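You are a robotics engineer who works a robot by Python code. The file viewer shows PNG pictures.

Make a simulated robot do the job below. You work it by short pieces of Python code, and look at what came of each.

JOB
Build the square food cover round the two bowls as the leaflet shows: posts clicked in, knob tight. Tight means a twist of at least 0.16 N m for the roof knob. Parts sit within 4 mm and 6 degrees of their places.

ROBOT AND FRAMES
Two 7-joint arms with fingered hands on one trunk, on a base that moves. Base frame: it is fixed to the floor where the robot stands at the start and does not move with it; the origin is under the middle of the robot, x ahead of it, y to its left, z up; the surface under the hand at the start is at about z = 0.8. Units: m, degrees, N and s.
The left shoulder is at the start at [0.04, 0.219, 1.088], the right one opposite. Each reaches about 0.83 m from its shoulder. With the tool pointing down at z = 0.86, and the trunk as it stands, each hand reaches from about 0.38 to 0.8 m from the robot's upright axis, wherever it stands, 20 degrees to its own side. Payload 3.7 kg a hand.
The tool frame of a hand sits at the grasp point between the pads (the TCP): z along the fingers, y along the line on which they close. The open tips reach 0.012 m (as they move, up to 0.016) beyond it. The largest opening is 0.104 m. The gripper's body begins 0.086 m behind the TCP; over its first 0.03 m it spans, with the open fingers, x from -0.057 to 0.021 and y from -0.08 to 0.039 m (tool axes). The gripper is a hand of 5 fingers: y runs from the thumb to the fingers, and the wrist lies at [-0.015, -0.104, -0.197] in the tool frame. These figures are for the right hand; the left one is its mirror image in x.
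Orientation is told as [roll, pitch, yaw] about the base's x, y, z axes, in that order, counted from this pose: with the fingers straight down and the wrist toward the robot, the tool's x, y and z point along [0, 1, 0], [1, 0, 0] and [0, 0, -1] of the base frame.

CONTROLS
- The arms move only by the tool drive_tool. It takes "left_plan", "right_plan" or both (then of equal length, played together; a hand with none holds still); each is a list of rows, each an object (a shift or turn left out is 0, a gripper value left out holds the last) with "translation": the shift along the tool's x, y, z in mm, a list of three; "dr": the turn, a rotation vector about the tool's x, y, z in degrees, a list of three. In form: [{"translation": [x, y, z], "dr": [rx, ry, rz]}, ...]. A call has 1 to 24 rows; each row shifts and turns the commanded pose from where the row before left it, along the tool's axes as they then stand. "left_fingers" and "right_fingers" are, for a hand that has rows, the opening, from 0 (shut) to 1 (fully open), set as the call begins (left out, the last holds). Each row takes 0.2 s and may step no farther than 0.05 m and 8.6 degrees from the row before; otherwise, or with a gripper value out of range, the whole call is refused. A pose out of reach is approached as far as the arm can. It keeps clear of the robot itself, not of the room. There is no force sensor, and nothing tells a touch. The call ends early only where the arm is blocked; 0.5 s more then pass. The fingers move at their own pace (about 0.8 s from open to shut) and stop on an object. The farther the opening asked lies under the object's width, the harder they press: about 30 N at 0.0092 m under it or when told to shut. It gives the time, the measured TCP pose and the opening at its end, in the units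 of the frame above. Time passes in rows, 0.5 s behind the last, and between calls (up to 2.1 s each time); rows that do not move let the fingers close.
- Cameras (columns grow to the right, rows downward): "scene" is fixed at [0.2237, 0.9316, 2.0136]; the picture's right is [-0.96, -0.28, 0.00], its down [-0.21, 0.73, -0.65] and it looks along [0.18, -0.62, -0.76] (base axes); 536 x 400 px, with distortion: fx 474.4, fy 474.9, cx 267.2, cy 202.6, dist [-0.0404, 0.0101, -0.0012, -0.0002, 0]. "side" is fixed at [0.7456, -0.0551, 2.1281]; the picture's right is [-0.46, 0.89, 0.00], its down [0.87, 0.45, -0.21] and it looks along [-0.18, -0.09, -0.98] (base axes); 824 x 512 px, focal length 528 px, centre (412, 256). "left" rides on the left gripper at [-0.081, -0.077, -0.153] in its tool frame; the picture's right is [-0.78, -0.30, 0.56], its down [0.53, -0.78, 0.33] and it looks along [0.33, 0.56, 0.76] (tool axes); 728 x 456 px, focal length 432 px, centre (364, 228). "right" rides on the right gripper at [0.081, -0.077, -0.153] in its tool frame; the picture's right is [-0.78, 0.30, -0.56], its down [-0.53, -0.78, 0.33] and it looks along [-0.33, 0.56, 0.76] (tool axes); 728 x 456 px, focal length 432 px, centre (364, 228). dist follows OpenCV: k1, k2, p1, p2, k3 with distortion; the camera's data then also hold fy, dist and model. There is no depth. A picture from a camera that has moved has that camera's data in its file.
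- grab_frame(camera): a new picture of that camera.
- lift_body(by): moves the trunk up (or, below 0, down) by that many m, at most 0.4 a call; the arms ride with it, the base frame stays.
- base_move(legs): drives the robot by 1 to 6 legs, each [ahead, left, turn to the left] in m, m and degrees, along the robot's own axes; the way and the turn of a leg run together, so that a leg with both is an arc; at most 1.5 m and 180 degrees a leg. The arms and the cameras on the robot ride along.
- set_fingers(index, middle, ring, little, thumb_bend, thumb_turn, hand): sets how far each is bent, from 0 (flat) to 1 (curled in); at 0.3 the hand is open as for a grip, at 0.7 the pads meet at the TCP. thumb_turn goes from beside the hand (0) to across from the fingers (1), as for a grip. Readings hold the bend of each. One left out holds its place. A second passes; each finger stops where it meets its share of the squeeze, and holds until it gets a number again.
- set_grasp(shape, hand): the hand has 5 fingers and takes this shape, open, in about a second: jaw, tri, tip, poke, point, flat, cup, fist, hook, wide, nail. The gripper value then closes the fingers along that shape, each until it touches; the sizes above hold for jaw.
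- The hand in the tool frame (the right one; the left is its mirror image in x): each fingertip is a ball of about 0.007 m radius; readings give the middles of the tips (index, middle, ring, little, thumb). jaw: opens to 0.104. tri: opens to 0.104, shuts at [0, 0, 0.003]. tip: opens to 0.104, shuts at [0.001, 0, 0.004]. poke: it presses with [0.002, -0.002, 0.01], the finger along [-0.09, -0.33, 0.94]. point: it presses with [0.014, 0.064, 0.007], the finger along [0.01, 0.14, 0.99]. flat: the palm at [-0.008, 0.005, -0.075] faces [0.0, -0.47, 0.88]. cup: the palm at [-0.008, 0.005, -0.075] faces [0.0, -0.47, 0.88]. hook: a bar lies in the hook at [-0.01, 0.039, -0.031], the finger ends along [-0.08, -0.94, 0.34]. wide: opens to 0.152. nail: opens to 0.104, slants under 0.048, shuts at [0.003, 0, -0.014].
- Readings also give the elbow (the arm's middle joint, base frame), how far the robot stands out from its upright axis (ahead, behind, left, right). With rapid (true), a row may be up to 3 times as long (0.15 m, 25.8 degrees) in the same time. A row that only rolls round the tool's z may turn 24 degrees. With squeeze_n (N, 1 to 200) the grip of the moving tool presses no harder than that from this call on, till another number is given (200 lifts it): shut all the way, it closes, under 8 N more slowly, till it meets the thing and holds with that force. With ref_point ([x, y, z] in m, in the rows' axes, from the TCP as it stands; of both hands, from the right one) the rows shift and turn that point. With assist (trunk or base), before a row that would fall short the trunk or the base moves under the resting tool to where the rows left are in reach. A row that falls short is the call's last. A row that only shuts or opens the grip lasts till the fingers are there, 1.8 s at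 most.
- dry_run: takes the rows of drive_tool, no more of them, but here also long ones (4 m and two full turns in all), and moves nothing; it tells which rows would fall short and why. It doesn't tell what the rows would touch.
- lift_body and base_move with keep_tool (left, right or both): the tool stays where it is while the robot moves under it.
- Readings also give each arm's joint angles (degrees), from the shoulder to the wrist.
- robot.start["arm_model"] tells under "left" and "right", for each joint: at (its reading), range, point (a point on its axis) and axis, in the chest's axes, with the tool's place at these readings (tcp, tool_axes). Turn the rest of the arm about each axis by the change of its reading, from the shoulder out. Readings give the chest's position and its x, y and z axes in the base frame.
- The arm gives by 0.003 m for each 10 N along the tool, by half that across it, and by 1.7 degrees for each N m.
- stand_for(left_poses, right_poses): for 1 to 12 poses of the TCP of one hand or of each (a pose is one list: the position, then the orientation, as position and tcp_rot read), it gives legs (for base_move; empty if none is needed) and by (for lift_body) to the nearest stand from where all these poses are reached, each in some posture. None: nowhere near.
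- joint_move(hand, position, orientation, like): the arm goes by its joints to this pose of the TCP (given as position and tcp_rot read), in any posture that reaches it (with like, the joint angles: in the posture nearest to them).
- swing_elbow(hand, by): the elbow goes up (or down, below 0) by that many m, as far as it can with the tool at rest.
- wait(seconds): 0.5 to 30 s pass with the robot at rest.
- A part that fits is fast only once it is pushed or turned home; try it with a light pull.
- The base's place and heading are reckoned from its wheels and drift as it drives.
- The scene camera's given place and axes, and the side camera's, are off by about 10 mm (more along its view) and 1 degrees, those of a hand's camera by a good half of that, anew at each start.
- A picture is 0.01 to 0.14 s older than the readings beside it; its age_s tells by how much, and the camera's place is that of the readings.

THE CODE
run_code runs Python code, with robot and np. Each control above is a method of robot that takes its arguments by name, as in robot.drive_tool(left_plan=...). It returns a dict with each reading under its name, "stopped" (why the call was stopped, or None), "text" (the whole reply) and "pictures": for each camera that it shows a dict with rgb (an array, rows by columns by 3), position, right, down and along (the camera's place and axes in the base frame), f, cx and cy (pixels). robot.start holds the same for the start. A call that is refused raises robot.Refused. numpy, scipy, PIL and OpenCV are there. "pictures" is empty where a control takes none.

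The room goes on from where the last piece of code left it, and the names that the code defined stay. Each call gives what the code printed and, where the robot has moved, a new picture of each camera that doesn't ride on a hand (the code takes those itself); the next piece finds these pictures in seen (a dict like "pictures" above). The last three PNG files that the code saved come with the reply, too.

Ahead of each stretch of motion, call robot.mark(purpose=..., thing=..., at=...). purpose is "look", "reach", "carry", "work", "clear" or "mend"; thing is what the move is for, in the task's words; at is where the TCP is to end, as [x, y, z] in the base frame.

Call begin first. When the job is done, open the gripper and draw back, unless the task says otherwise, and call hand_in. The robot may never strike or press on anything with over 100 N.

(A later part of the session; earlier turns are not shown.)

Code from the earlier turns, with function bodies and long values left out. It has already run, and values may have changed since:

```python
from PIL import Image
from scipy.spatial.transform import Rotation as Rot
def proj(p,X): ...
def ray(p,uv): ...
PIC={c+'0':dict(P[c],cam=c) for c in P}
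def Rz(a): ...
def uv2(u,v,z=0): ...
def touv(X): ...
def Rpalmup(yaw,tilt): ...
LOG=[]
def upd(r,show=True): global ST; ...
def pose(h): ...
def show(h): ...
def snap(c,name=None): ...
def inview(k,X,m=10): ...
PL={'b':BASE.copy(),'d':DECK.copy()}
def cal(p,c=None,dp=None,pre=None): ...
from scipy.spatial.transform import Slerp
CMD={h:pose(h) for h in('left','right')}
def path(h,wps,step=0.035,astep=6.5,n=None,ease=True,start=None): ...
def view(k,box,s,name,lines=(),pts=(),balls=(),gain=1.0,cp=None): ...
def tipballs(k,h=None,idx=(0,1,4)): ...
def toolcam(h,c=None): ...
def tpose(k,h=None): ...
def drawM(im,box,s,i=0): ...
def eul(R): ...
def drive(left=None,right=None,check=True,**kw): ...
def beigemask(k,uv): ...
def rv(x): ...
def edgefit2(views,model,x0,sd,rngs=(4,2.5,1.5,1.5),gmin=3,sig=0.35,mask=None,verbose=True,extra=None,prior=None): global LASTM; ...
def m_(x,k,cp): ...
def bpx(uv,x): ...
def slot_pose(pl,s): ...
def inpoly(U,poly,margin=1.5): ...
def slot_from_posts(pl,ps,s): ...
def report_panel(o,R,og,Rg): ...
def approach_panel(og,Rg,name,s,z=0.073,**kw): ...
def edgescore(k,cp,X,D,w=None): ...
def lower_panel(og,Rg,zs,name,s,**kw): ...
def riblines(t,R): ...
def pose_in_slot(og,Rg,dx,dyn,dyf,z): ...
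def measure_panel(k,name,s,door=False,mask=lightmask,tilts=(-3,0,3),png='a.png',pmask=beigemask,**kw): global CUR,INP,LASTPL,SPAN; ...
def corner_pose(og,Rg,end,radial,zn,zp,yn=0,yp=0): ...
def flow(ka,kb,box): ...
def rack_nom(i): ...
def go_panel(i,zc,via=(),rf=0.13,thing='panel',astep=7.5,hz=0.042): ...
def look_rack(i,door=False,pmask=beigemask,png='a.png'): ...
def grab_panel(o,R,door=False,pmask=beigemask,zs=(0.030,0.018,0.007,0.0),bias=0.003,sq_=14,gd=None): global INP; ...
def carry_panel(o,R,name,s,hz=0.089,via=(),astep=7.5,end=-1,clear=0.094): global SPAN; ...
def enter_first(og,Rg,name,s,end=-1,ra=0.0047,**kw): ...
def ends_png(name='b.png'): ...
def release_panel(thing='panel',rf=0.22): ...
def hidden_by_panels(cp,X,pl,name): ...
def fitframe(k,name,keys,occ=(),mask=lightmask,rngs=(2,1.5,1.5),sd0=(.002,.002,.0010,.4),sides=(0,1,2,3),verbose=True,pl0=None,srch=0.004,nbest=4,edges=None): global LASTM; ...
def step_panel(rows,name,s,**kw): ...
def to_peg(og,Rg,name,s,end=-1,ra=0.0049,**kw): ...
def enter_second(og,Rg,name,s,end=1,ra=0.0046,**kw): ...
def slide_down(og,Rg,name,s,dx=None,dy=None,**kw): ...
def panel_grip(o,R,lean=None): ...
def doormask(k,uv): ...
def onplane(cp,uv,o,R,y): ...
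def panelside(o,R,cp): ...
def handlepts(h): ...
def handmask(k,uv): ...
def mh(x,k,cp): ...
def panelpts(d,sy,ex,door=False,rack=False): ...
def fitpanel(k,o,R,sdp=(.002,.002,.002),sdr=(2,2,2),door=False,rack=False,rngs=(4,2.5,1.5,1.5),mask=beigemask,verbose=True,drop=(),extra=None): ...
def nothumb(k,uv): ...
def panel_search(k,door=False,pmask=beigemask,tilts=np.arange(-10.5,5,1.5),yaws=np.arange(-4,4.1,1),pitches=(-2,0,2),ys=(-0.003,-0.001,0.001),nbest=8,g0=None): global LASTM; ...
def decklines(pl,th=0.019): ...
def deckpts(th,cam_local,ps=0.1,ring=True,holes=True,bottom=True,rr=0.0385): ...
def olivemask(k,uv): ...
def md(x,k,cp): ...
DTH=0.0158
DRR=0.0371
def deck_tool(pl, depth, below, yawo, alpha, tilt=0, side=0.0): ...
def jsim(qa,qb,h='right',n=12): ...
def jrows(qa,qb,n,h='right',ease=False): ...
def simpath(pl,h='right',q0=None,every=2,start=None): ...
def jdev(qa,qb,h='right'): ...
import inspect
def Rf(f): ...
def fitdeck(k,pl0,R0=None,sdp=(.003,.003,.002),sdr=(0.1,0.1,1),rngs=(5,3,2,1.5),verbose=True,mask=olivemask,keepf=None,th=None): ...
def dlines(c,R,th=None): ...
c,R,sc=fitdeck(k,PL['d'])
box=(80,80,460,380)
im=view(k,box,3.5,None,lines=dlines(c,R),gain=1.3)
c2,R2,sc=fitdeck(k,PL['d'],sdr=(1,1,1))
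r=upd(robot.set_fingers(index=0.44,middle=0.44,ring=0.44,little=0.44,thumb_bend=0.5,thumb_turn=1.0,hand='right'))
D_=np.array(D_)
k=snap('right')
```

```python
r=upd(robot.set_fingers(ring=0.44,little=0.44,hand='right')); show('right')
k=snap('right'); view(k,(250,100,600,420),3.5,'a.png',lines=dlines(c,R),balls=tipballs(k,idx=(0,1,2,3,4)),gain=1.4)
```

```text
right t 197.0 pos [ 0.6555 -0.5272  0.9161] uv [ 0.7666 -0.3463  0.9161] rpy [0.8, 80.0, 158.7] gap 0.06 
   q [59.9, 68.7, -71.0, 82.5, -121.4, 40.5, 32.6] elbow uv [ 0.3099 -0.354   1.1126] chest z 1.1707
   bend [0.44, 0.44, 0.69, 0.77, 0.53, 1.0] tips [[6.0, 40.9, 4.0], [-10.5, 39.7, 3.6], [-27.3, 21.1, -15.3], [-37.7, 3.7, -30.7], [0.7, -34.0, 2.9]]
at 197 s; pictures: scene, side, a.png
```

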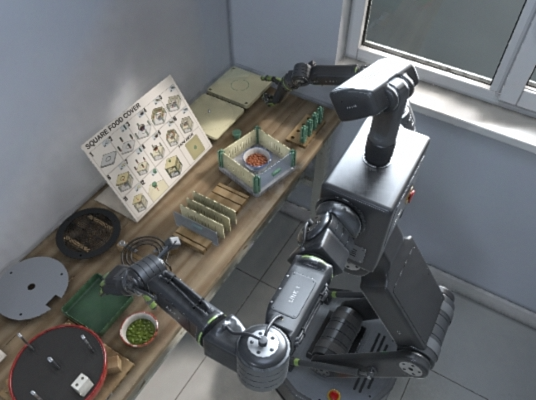

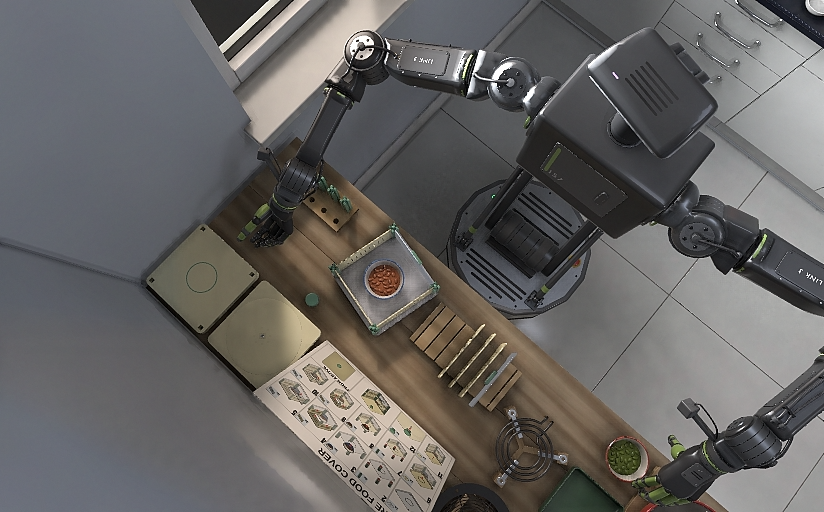

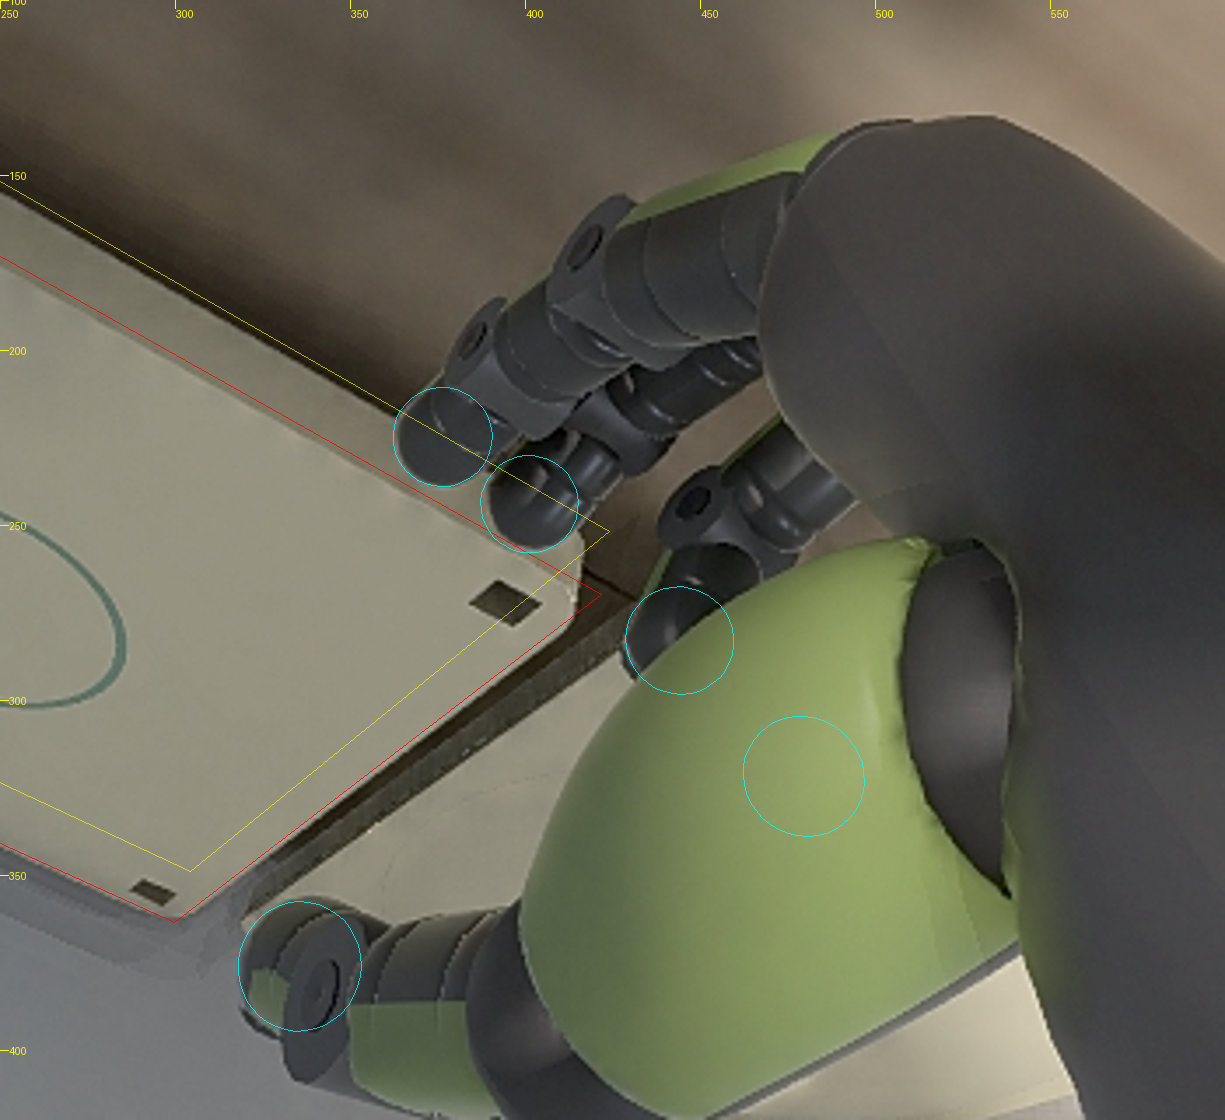

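```python
r=upd(robot.set_grasp(shape='jaw',hand='right')); show('right')
CMD['right']=tpose(snap('right'))
pre=deck_tool(PL['d'],-0.018,0.0095,-7,5)
pl=path('right',[(pre[0]+uv2(-0.008,0.01,0.022),pre[1]),pre],step=0.022,astep=4); print(len(pl))
drive(right=pl,rf=0.635,squeeze_n=28); show('right')
k=snap('right'); c,R,sc=fitdeck(k,PL['d']); print(touv(c),eul(R))
for X,_ in tipballs(k,idx=(0,1,2,3,4)): print('tip in deck',(R.T@(X-c)*1000).round(1))
view(k,(150,50,650,420),2.6,'a.png',lines=dlines(c,R),balls=tipballs(k,idx=(0,1,2,3,4)),gain=1.5)
```

```text
right t 197.9 pos [ 0.6555 -0.5273  0.9161] uv [ 0.7666 -0.3464  0.9161] rpy [0.7, 80.0, 158.9] gap 0.0991 
   q [59.9, 68.7, -71.0, 82.5, -121.4, 40.5, 32.6] elbow uv [ 0.3099 -0.354   1.1126] chest z 1.1707
   bend [0.3, 0.3, 0.32, 0.35, 0.33, 0.98] tips [[6.0, 57.9, 3.3], [-11.1, 59.0, 4.4], [-26.8, 56.4, 1.0], [-43.5, 53.3, -16.7], [0.2, -59.4, 2.3]]
5
right 5 rows; meas-cmd mm [-2.3  0.7  4.7] deg [0.38 0.38 0.17] gap 0.0619 elbow [ 0.336 -0.334  1.081]
right t 199.4 pos [ 0.6669 -0.5808  0.8609] uv [ 0.7911 -0.3953  0.8609] rpy [-2.2, 84.5, 156.0] gap 0.0619 
   q [55.3, 61.2, -71.8, 61.5, -110.3, 24.3, 15.8] elbow uv [ 0.3357 -0.3339  1.0813] chest z 1.1704
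   bend [0.45, 0.47, 0.45, 0.44, 0.46, 1.0] tips [[6.1, 38.8, 4.0], [-10.4, 36.4, 4.2], [-28.2, 40.3, 0.5], [-43.7, 42.5, -12.4], [0.3, -39.1, 2.5]]
  fit: n 278 used 167 inl 164 medres px 0.15
  deck d [0.7 0.2 0.3] [ 0.05 -0.1  -0.06] sd [0.17 0.06 0.09] [0.04 0.03 0.04] score 153
[ 0.9125 -0.3931  0.8417] [  0.07  -0.08 -15.04]
tip in deck [-121.7   -9.2  -18.9]
tip in deck [-119.2    7.1  -16.5]
tip in deck [-121.1   25.3  -20. ]
tip in deck [-132.2   42.3  -20.9]
tip in deck [-115.1   -4.3   58.8]
at 199 s; pictures: scene, side, a.png
```

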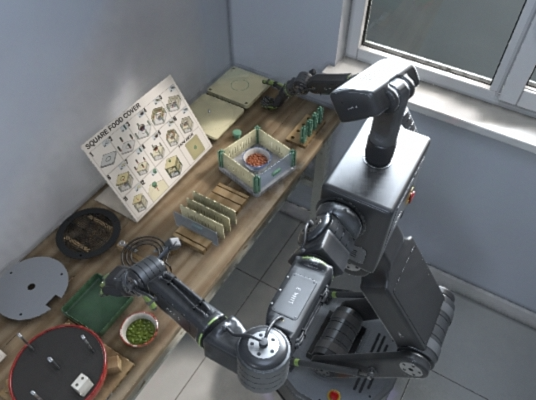

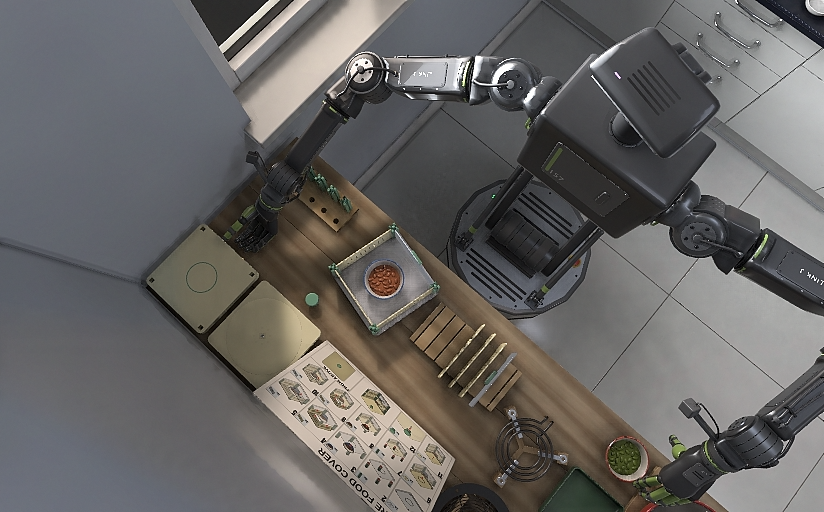

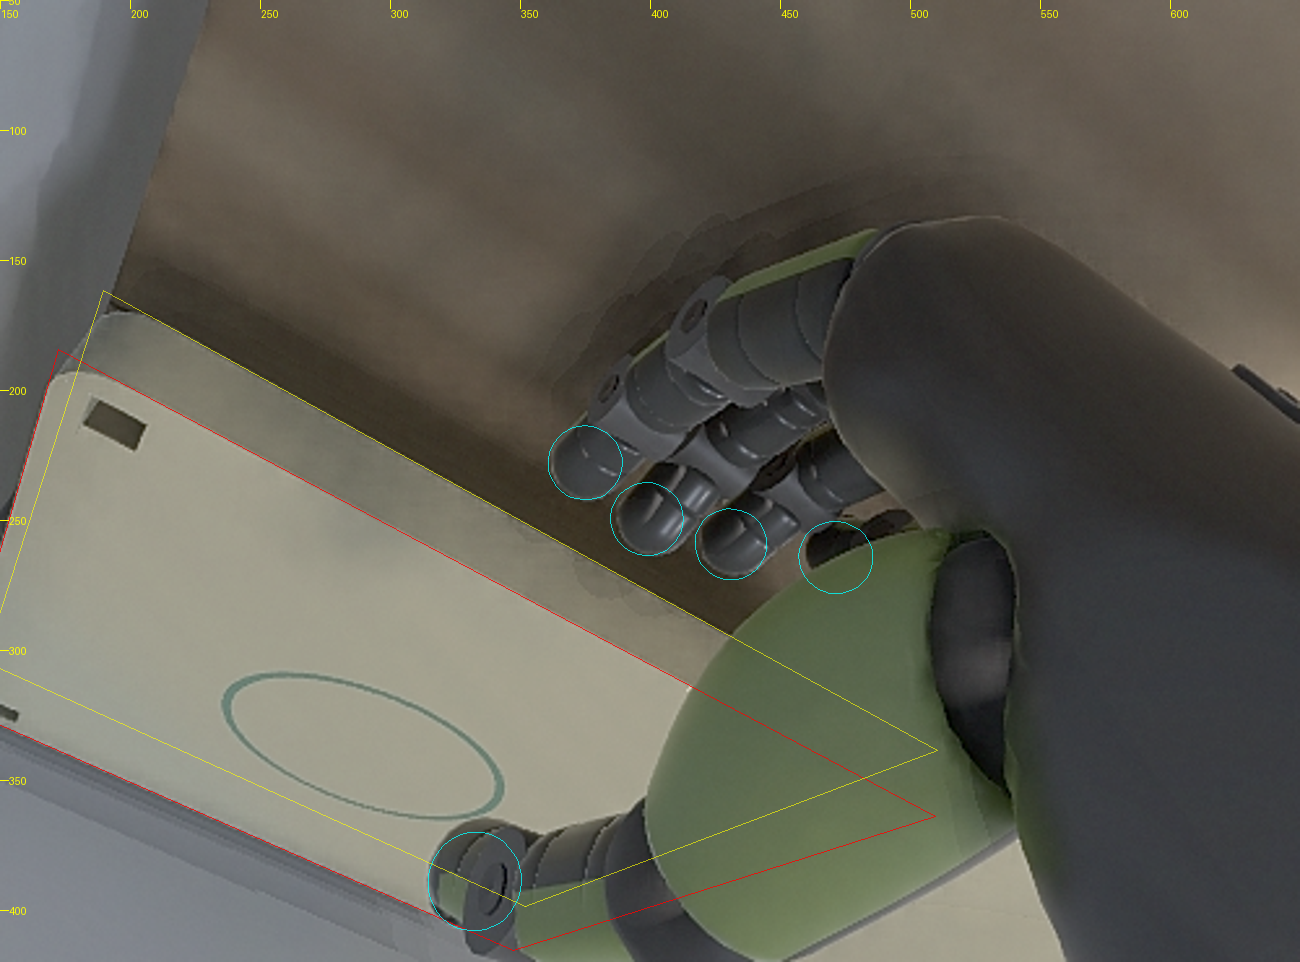

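```python
kpre=k
ks_=[kk for kk,v in PIC.items() if v['cam']=='right' and 'st' in v and 'right_bend' in v['st']]
seen_={}
for kk in ks_:
    s=PIC[kk]['st']; b=round(s['right_bend'][0],2); seen_.setdefault((s['right_shape'],b),[]).append(kk)
print({a:b[-1] for a,b in sorted(seen_.items())})
view(k,(350,120,510,280),7,'a.png',balls=tipballs(k,idx=(0,1,2,3)),gain=2)
```

```text
{('fingers', 0.44): 'right141', ('jaw', 0.3): 'right142', ('jaw', 0.45): 'right143', ('tip', 0.32): 'right96', ('tip', 0.34): 'right22', ('tip', 0.47): 'right24', ('tip', 0.49): 'right35', ('tip', 0.53): 'right41', ('tip', 0.54): 'right54', ('tip', 0.55): 'right53', ('tip', 0.56): 'right103', ('tip', 0.59): 'right56', ('tip', 0.6): 'right97', ('tip', 0.64): 'right61', ('tip', 0.65): 'right102', ('tip', 0.66): 'right47', ('tip', 0.67): 'right46', ('tip', 0.68): 'right48', ('tip', 0.69): 'right51', ('tip', 0.7): 'right49', ('tri', 0.3): 'right80', ('tri', 0.31): 'right104', ('tri', 0.58): 'rightD', ('tri', 0.6): 'right12', ('tri', 0.61): 'right138', ('tri', 0.62): 'right122', ('tri', 0.64): 'right21', ('tri', 0.65): 'right124', ('tri', 0.66): 'right13', ('tri', 0.67): 'right105', ('tri', 0.68): 'right83', ('tri', 0.7): 'right135', ('wide', 0.16): 'right63', ('wide', 0.25): 'right70', ('wide', 0.28): 'right78', ('wide', 0.38): 'right72', ('wide', 0.39): 'right76'}
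at 199 s; pictures: a.png
```

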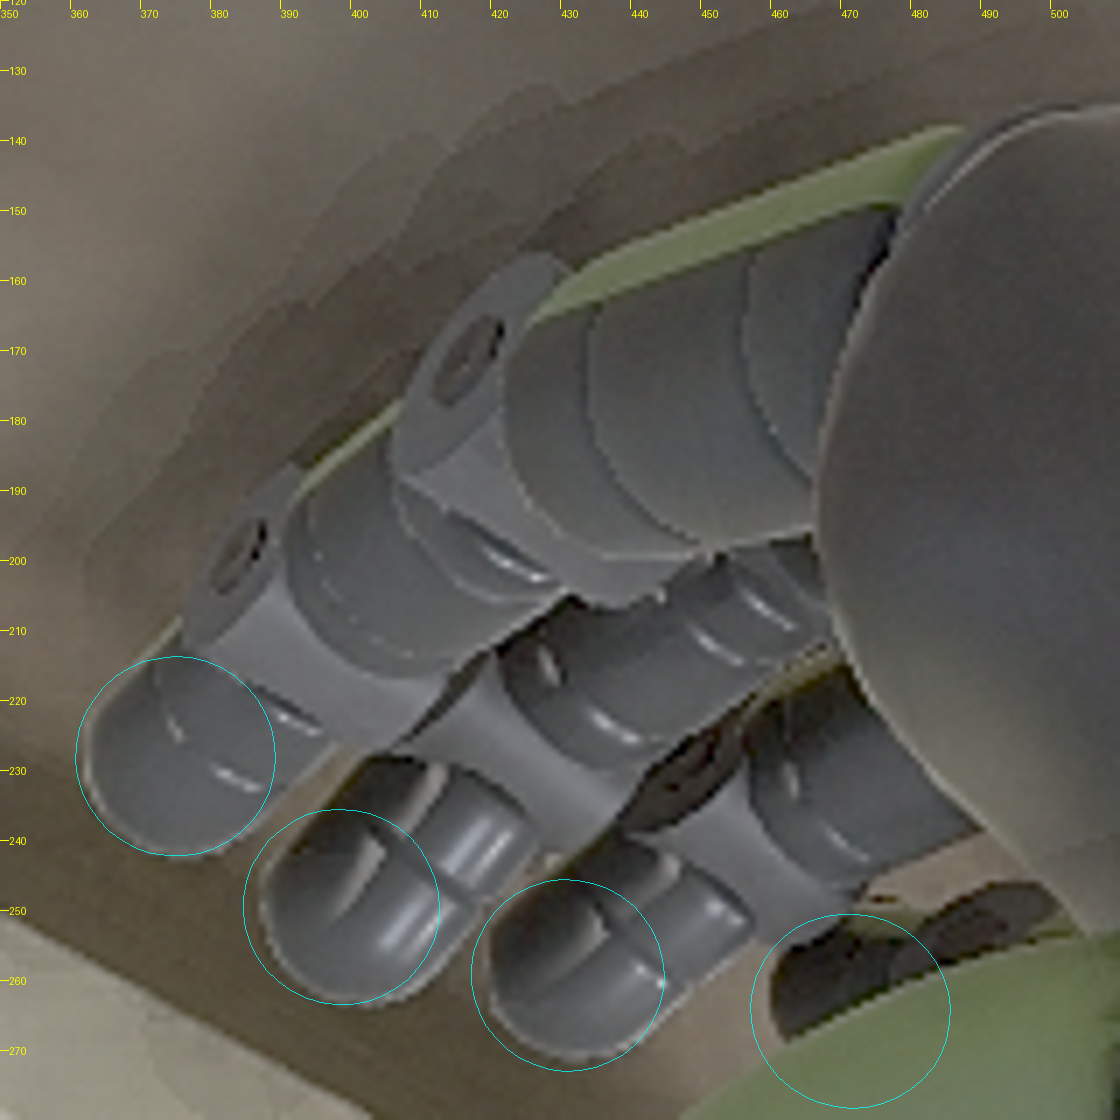

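```python
o=Image.new('RGB',(1500,1000))
for i,kk in enumerate(['right142','right63','right138','right135']):
    o.paste(view(kk,(330,110,510,290),2.75,None,balls=tipballs(kk,idx=(0,1)),gain=2),((i%3)*500,(i//3)*500)); print(kk,np.array(PIC[kk]['st']['right_fingertips'])[0]*1000)
o.save('a.png')
view('right142',(350,120,510,280),7,'b.png',balls=tipballs('right142',idx=(0,1,2,3)),gain=2)
view('right138',(330,140,490,300),7,'c.png',balls=tipballs('right138',idx=(0,1)),gain=2)
```

```text
right142 [ 6.  57.9  3.3]
right63 [  6.2  81.5 -12.8]
right138 [ 9.  18.1  4. ]
right135 [7.7 5.3 3.8]
at 199 s; pictures: a.png, b.png, c.png
```

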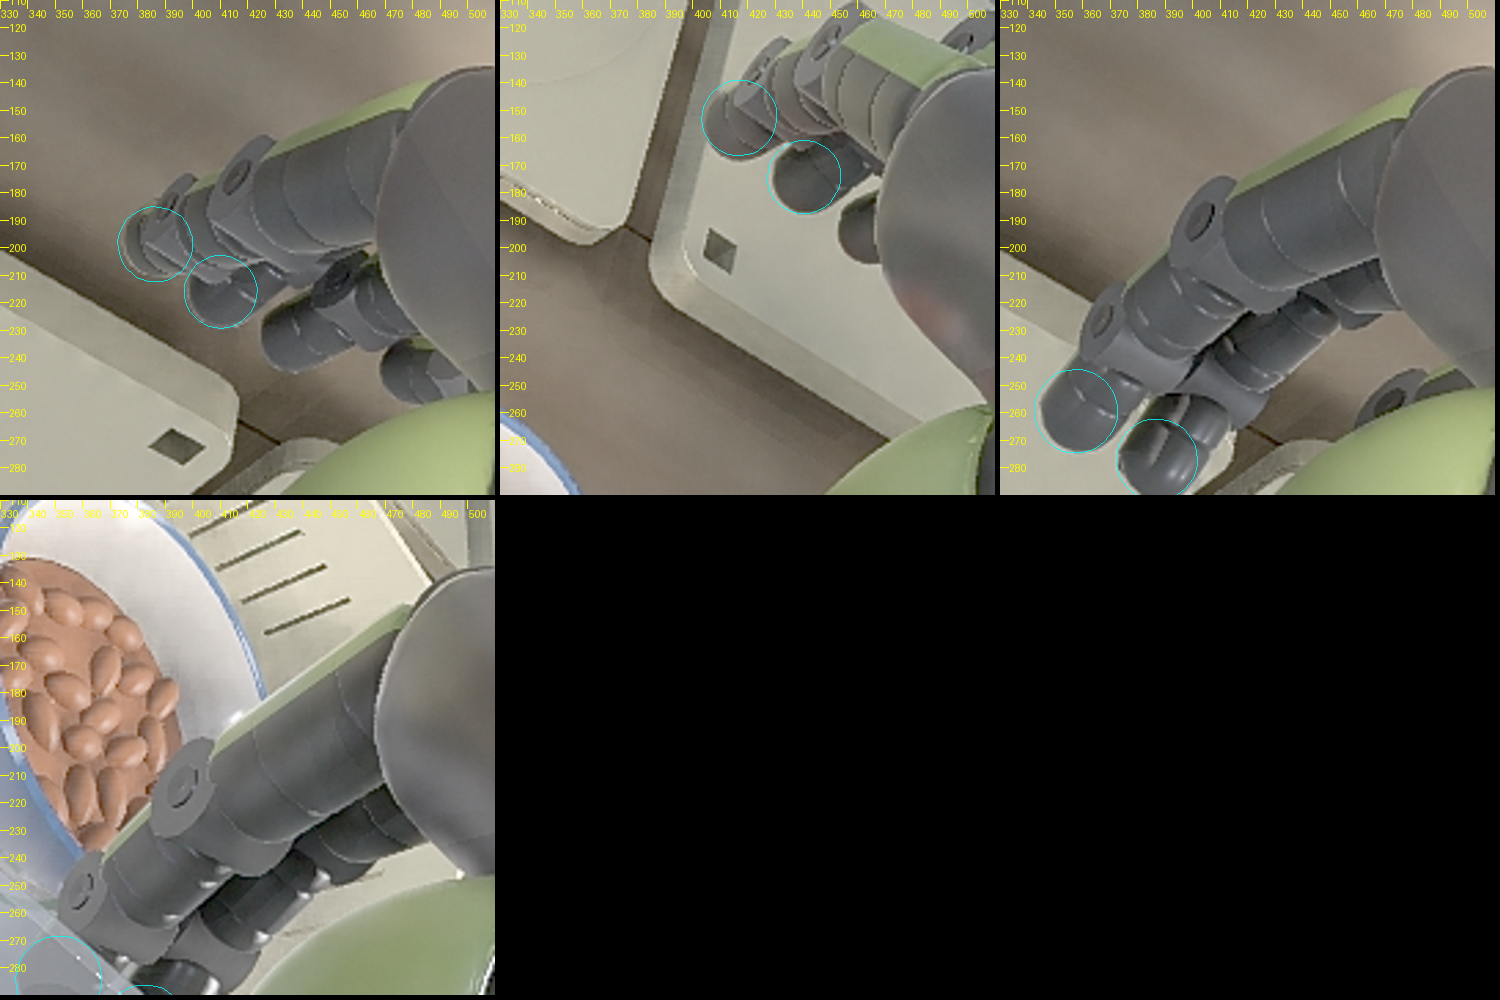

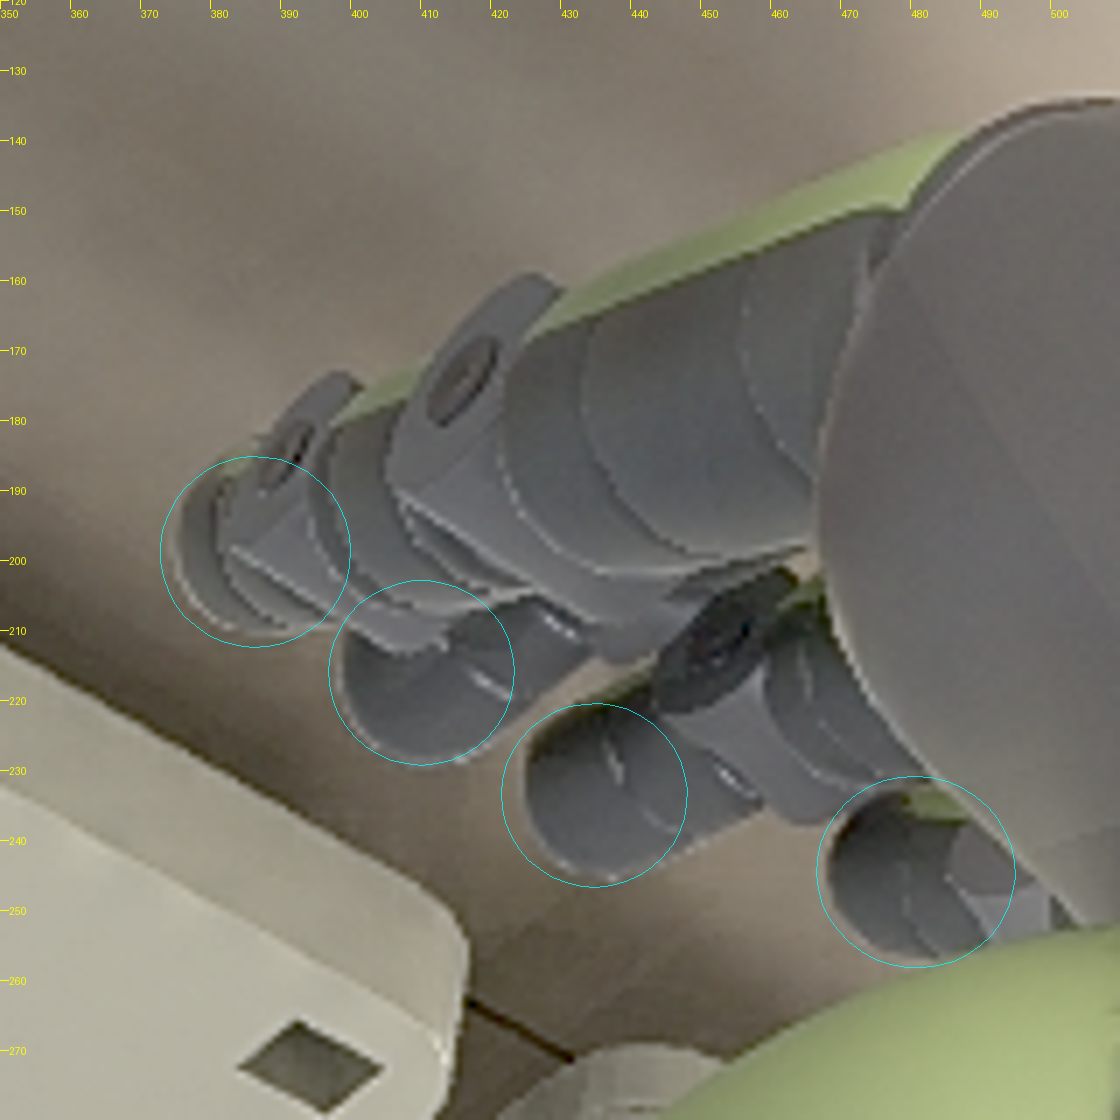

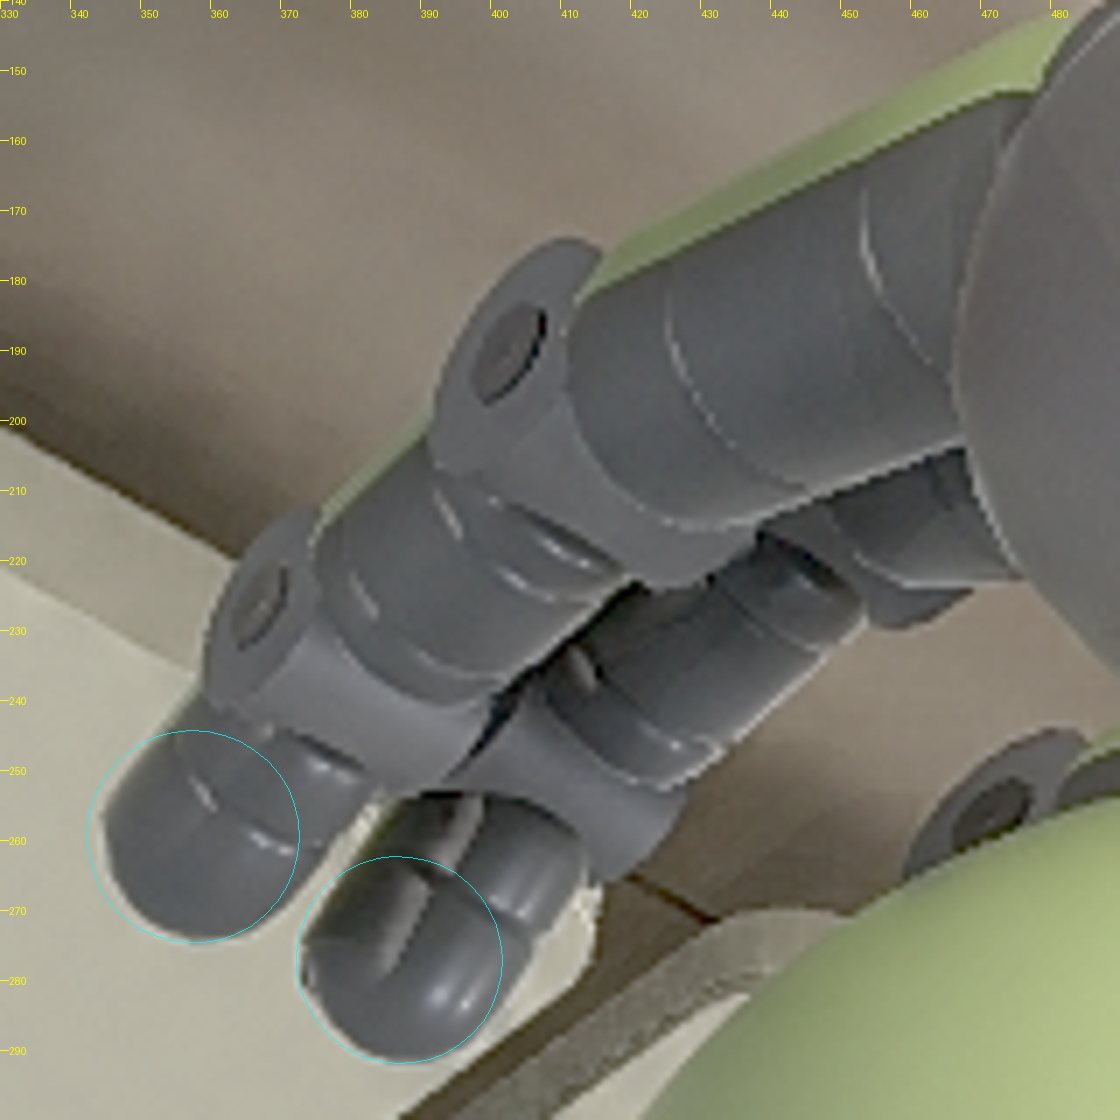

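```python
tc=toolcam('right'); 
data={'right142':[(416,174.3),(391,185)],'right143':[(416.7,171.3),(384,199.3)],'right138':[(402.6,190.3),(367.3,226.3)],'right135':[(396.5,215),(360,252)],'right63':[(448.5,126),(426,134)]}
for off in (0.007,0.008,0.009):
  print('off',off)
  for kk,(a,b) in data.items():
    t=np.array(PIC[kk]['st']['right_fingertips'])[0]; cp=cal(PIC[kk]); p,Rt=tpose(kk); o_=Rt.T@(cp['position']-p); P_=[]
    for uv,f in((a,0.45),(b,0.78)):
        d=Rt.T@ray(cp,np.array(uv,float)); x=0.006+(t[0]-0.006)*f+off+(0.0005 if f<0.5 else 0); P_.append(o_+d*(x-o_[0])/d[0])
    print(kk,'PIP',(P_[0][1:]*1000).round(1),'DIP',(P_[1][1:]*1000).round(1),'tip',t[1:]*1000,'len',round(np.linalg.norm(P_[0][1:]-P_[1][1:])*1000,1),round(np.linalg.norm(t[1:]-P_[1][1:])*1000,1))
p,Rt=tpose(kpre); print(p,Rt[2])
```

```text
off 0.007
right142 PIP [ 48.5 -31.9] DIP [ 54.3 -10.8] tip [57.9  3.3] len 21.9 14.5
right143 PIP [ 50.4 -31.7] DIP [45.9 -9.1] tip [38.8  4. ] len 23.1 14.9
right138 PIP [ 40.3 -27.4] DIP [28.7 -7.1] tip [18.1  4. ] len 23.4 15.4
right135 PIP [ 26.4 -28.2] DIP [15.  -7.2] tip [5.3 3.8] len 23.9 14.6
right63 PIP [ 69.4 -46.4] DIP [ 78.1 -28.4] tip [ 81.5 -12.8] len 20.0 16.0
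off 0.008
right142 PIP [ 46.6 -33.7] DIP [ 52.3 -12.9] tip [57.9  3.3] len 21.6 17.1
right143 PIP [ 48.4 -33.5] DIP [ 44.  -11.2] tip [38.8  4. ] len 22.8 16.1
right138 PIP [ 38.5 -29.3] DIP [27.1 -9.3] tip [18.1  4. ] len 23.0 16.1
right135 PIP [ 24.8 -30.1] DIP [13.5 -9.4] tip [5.3 3.8] len 23.5 15.6
right63 PIP [ 67.2 -48. ] DIP [ 75.8 -30.2] tip [ 81.5 -12.8] len 19.7 18.4
off 0.009
right142 PIP [ 44.7 -35.5] DIP [ 50.4 -15. ] tip [57.9  3.3] len 21.3 19.8
right143 PIP [ 46.5 -35.3] DIP [ 42.2 -13.3] tip [38.8  4. ] len 22.4 17.7
right138 PIP [ 36.7 -31.2] DIP [ 25.4 -11.6] tip [18.1  4. ] len 22.7 17.2
right135 PIP [ 23.2 -31.9] DIP [ 12.1 -11.6] tip [5.3 3.8] len 23.2 16.8
right63 PIP [ 65.  -49.6] DIP [ 73.5 -32.1] tip [ 81.5 -12.8] len 19.5 20.9
[ 0.6671 -0.5807  0.8616] [-0.0034 -0.9955 -0.0944]
at 199 s; pictures: none, as the robot has not moved
```

```python
PL['d']=np.r_[c,eul(R)[2]]; FT=np.array([-0.003,0.0455,0.0035])
CMD['right']=CMD['right']
pre=deck_tool(PL['d'],-0.012,0.0105,-7,8); print(pre[0],pose('right')[0])
p,R_=CMD['right']
pl=[(0.5*(p+pre[0])+[0,0,0.004],Slerp([0,1],Rot.from_matrix([R_,pre[1]]))(0.6).as_matrix()),(pre[0]+[0,0,0.002],pre[1]),pre]
drive(right=pl,rf=0.74); show('right')
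k=snap('right'); c,R,sc=fitdeck(k,PL['d']); print(touv(c),eul(R))
for X,_ in tipballs(k,idx=(0,1,2,3,4)): print('tip in deck',(R.T@(X-c)*1000).round(1))
view(k,(200,100,560,400),3.6,'a.png',lines=dlines(c,R),balls=tipballs(k,idx=(0,1,2,3,4)),gain=1.8)
```

```text
[ 0.6784 -0.5838  0.8609] [ 0.6669 -0.5808  0.8609]
right 3 rows; meas-cmd mm [-1.2  0.   3. ] deg [ 0.04 -0.02 -0.16] gap 0.0788 elbow [ 0.345 -0.328  1.082]
right t 200.5 pos [ 0.6772 -0.5838  0.8639] uv [ 0.8018 -0.3956  0.8639] rpy [-0.3, 82.0, 157.5] gap 0.0788 
   q [57.9, 59.1, -71.7, 58.2, -107.3, 28.9, 11.8] elbow uv [ 0.3451 -0.3283  1.0823] chest z 1.1711
   bend [0.4, 0.39, 0.4, 0.43, 0.4, 0.99] tips [[5.2, 45.9, 3.4], [-9.8, 48.1, 3.5], [-27.6, 45.6, 0.6], [-41.2, 44.3, -13.6], [0.3, -46.9, 2.9]]
  fit: n 278 used 164 inl 163 medres px 0.15
  deck d [-0.1 -0.1 -1.4] [0.07 0.03 0.01] sd [0.15 0.06 0.09] [0.04 0.03 0.03] score 153
[ 0.9124 -0.3932  0.8402] [  0.06   0.05 -15.03]
tip in deck [-114.7   -8.6  -22.8]
tip in deck [-113.     6.3  -25. ]
tip in deck [-113.2   24.2  -22.1]
tip in deck [-125.3   39.5  -18.9]
tip in deck [-101.6   -5.3   69.2]
at 201 s; pictures: scene, side, a.png
```

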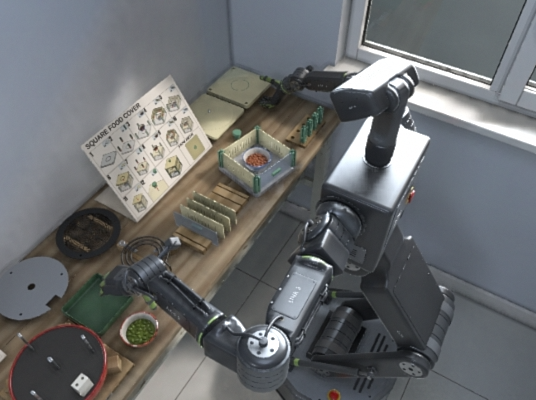

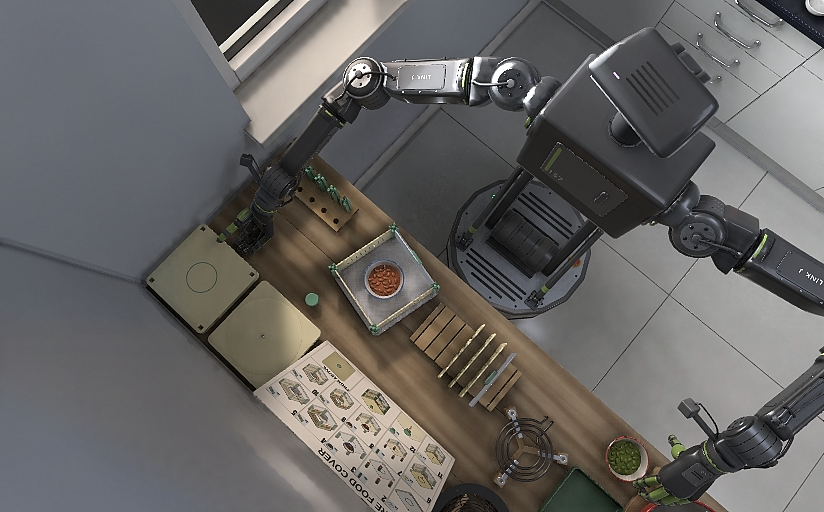

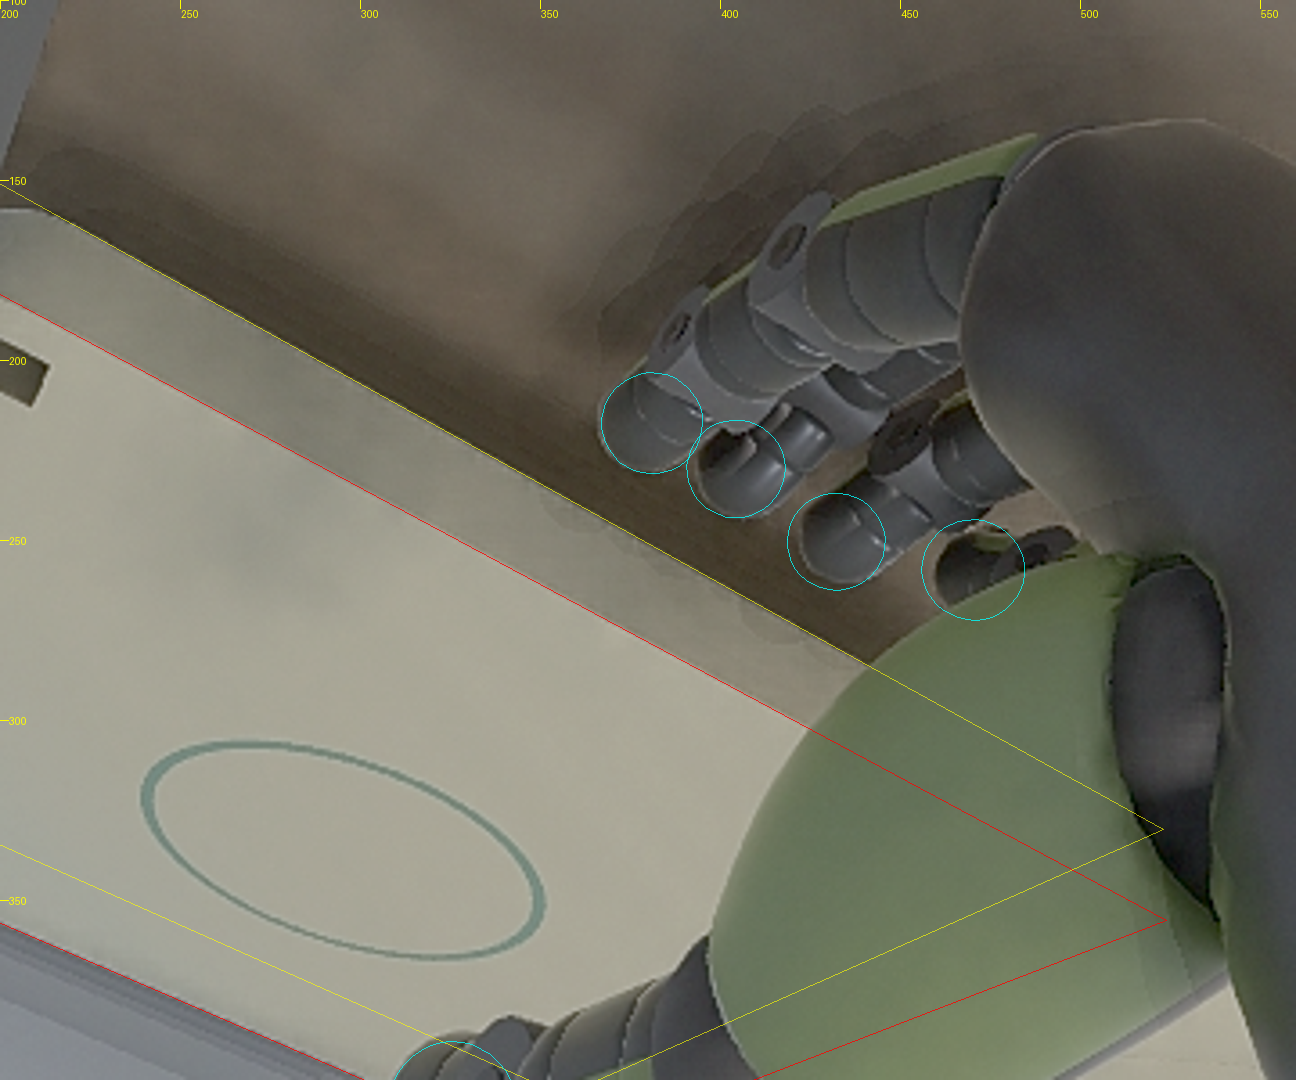

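```python
p,R_=CMD['right']; print(tpose(k)[0],p)
Rn=Rz(PL['d'][3])@Rpalmup(-7,7); ex=Rz(PL['d'][3])@[1,0,0]; p0=p+[0,0,0.0017]
pl=[(p0,Rn),(p0+ex*0.002,Rn),(p0+ex*0.010,Rn),(p0+ex*0.019,Rn),(p0+ex*0.024,Rn)]
drive(right=pl,rf=0.85); show('right')
k=snap('right'); c,R,sc=fitdeck(k,PL['d'],sdr=(1,1,1)); print(touv(c),eul(R),tpose(k)[0])
for X,_ in tipballs(k,idx=(0,1,2,3,4)): print('tip in deck',(R.T@(X-c)*1000).round(1))
view(k,(200,100,560,400),3.6,'a.png',lines=dlines(c,R),balls=tipballs(k,idx=(0,1,2,3,4)),gain=1.8)
```

```text
[ 0.6768 -0.5841  0.8635] [ 0.6784 -0.5838  0.8609]
right 5 rows; meas-cmd mm [-0.6  0.5  3.2] deg [0.42 0.15 0.02] gap 0.0899 elbow [ 0.368 -0.31   1.077]
right t 201.9 pos [ 0.701  -0.5895  0.8658] uv [ 0.8263 -0.3952  0.8658] rpy [-2.6, 82.7, 155.4] gap 0.0899 
   q [59.6, 53.9, -70.3, 49.5, -102.4, 28.9, 3.9] elbow uv [ 0.3683 -0.3102  1.0774] chest z 1.1711
   bend [0.36, 0.36, 0.36, 0.38, 0.36, 0.98] tips [[6.1, 52.4, 4.3], [-11.7, 52.4, 4.0], [-27.5, 51.5, 0.3], [-43.0, 50.3, -15.2], [-1.1, -53.6, 4.0]]
  fit: n 278 used 165 inl 163 medres px 0.11
  deck d [ 0.4  1.  -0.7] [0.07 0.01 0.1 ] sd [0.12 0.05 0.08] [0.04 0.03 0.03] score 154
[ 0.9126 -0.392   0.841 ] [  0.06   0.02 -14.94] [ 0.6999 -0.5898  0.866 ]
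tip in deck [-90.4 -10.  -27.5]
tip in deck [-88.5   7.7 -27.5]
tip in deck [-90.   23.8 -26. ]
tip in deck [-103.2   41.1  -22.9]
tip in deck [-76.6  -4.8  77.7]
at 202 s; pictures: scene, side, a.png
```

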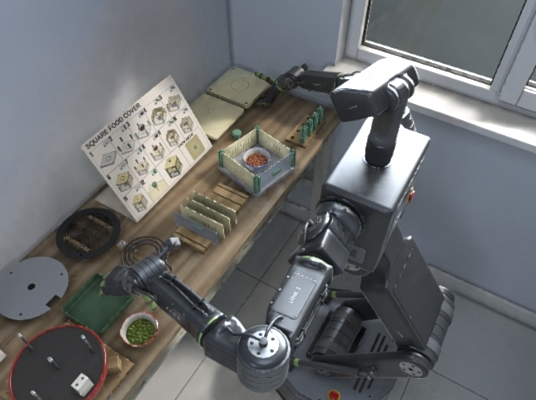

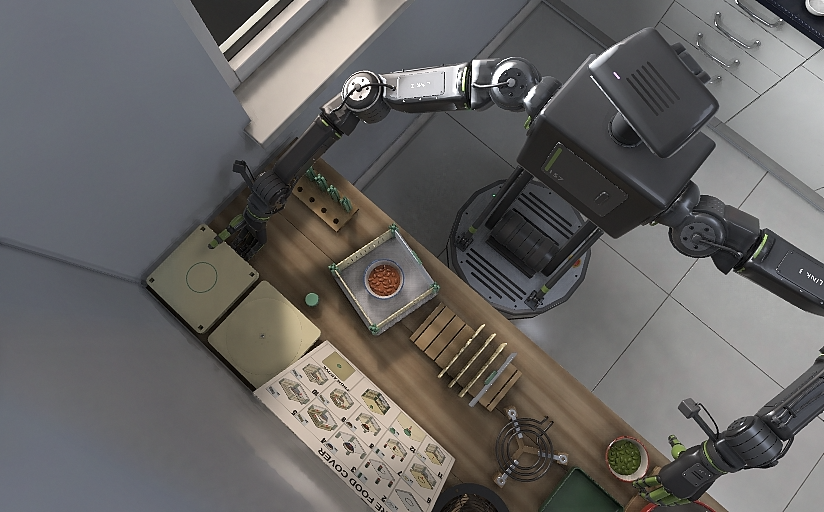

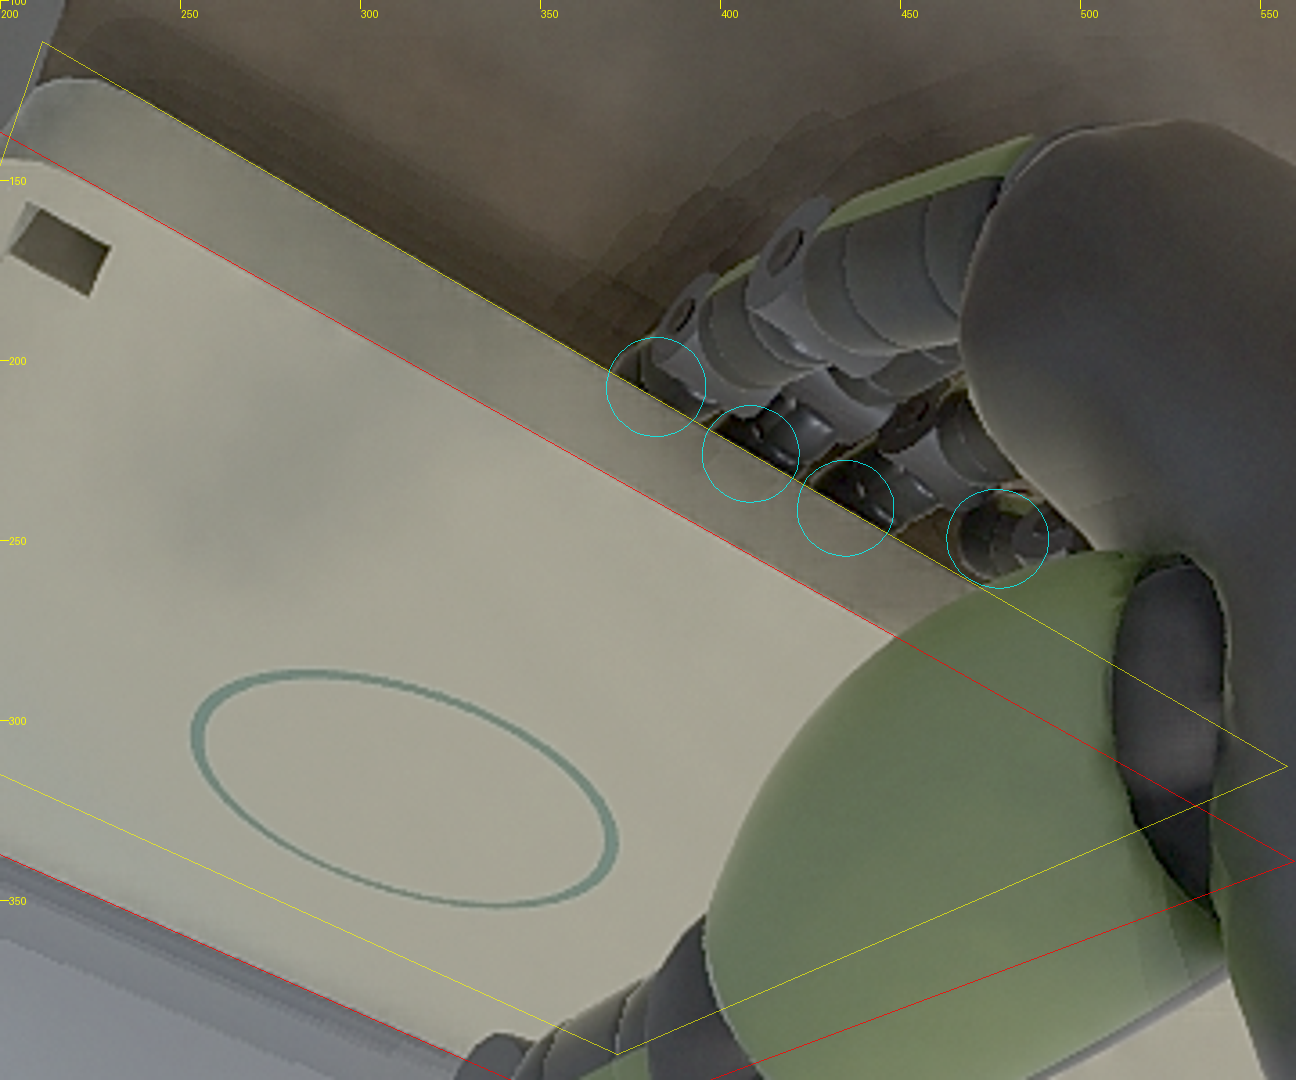

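```python
p0,Rn=CMD['right']; p0=p0-[0,0,0.0022]
pl=[(p0+ex*0.003,Rn),(p0+ex*0.010,Rn),(p0+ex*0.015,Rn),(p0+ex*0.017,Rn)]
drive(right=pl); show('right')
k=snap('right'); c,R,sc=fitdeck(k,PL['d'],sdr=(1,1,1)); print(touv(c),eul(R),tpose(k)[0])
for X,_ in tipballs(k,idx=(0,1,2,3,4)): print('tip in deck',(R.T@(X-c)*1000).round(1))
view(k,(200,100,560,400),3.6,'a.png',lines=dlines(c,R),balls=tipballs(k,idx=(0,1,2,3,4)),gain=1.8)
```

```text
right 4 rows; meas-cmd mm [-2.9  0.6  4. ] deg [ 0.52  0.32 -0.08] gap 0.0887 elbow [ 0.391 -0.293  1.072]
right t 203.2 pos [ 0.7151 -0.5939  0.8644] uv [ 0.841  -0.3959  0.8644] rpy [-2.8, 82.5, 155.1] gap 0.0887 
   q [61.2, 49.0, -68.8, 41.0, -98.1, 30.0, -3.9] elbow uv [ 0.3907 -0.2928  1.0721] chest z 1.1715
   bend [0.35, 0.37, 0.36, 0.36, 0.36, 0.98] tips [[6.1, 52.4, 4.3], [-10.2, 50.3, 4.5], [-27.5, 51.5, 0.3], [-42.9, 51.2, -15.6], [-1.1, -53.6, 4.0]]
  fit: n 278 used 162 inl 159 medres px 0.11
  deck d [ 6.4 -2.6 -0.7] [ 0.12 -0.05 -1.42] sd [0.11 0.05 0.08] [0.04 0.03 0.03] score 152
[ 0.9194 -0.394   0.841 ] [  0.12  -0.01 -16.46] [ 0.7153 -0.5939  0.8647]
tip in deck [-81.1 -10.1 -28.8]
tip in deck [-79.1   6.  -26.7]
tip in deck [-81.6  23.7 -27.3]
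tip in deck [-95.8  40.6 -24.9]
tip in deck [-67.1  -4.7  76.3]
at 203 s; pictures: scene, side, a.png
```

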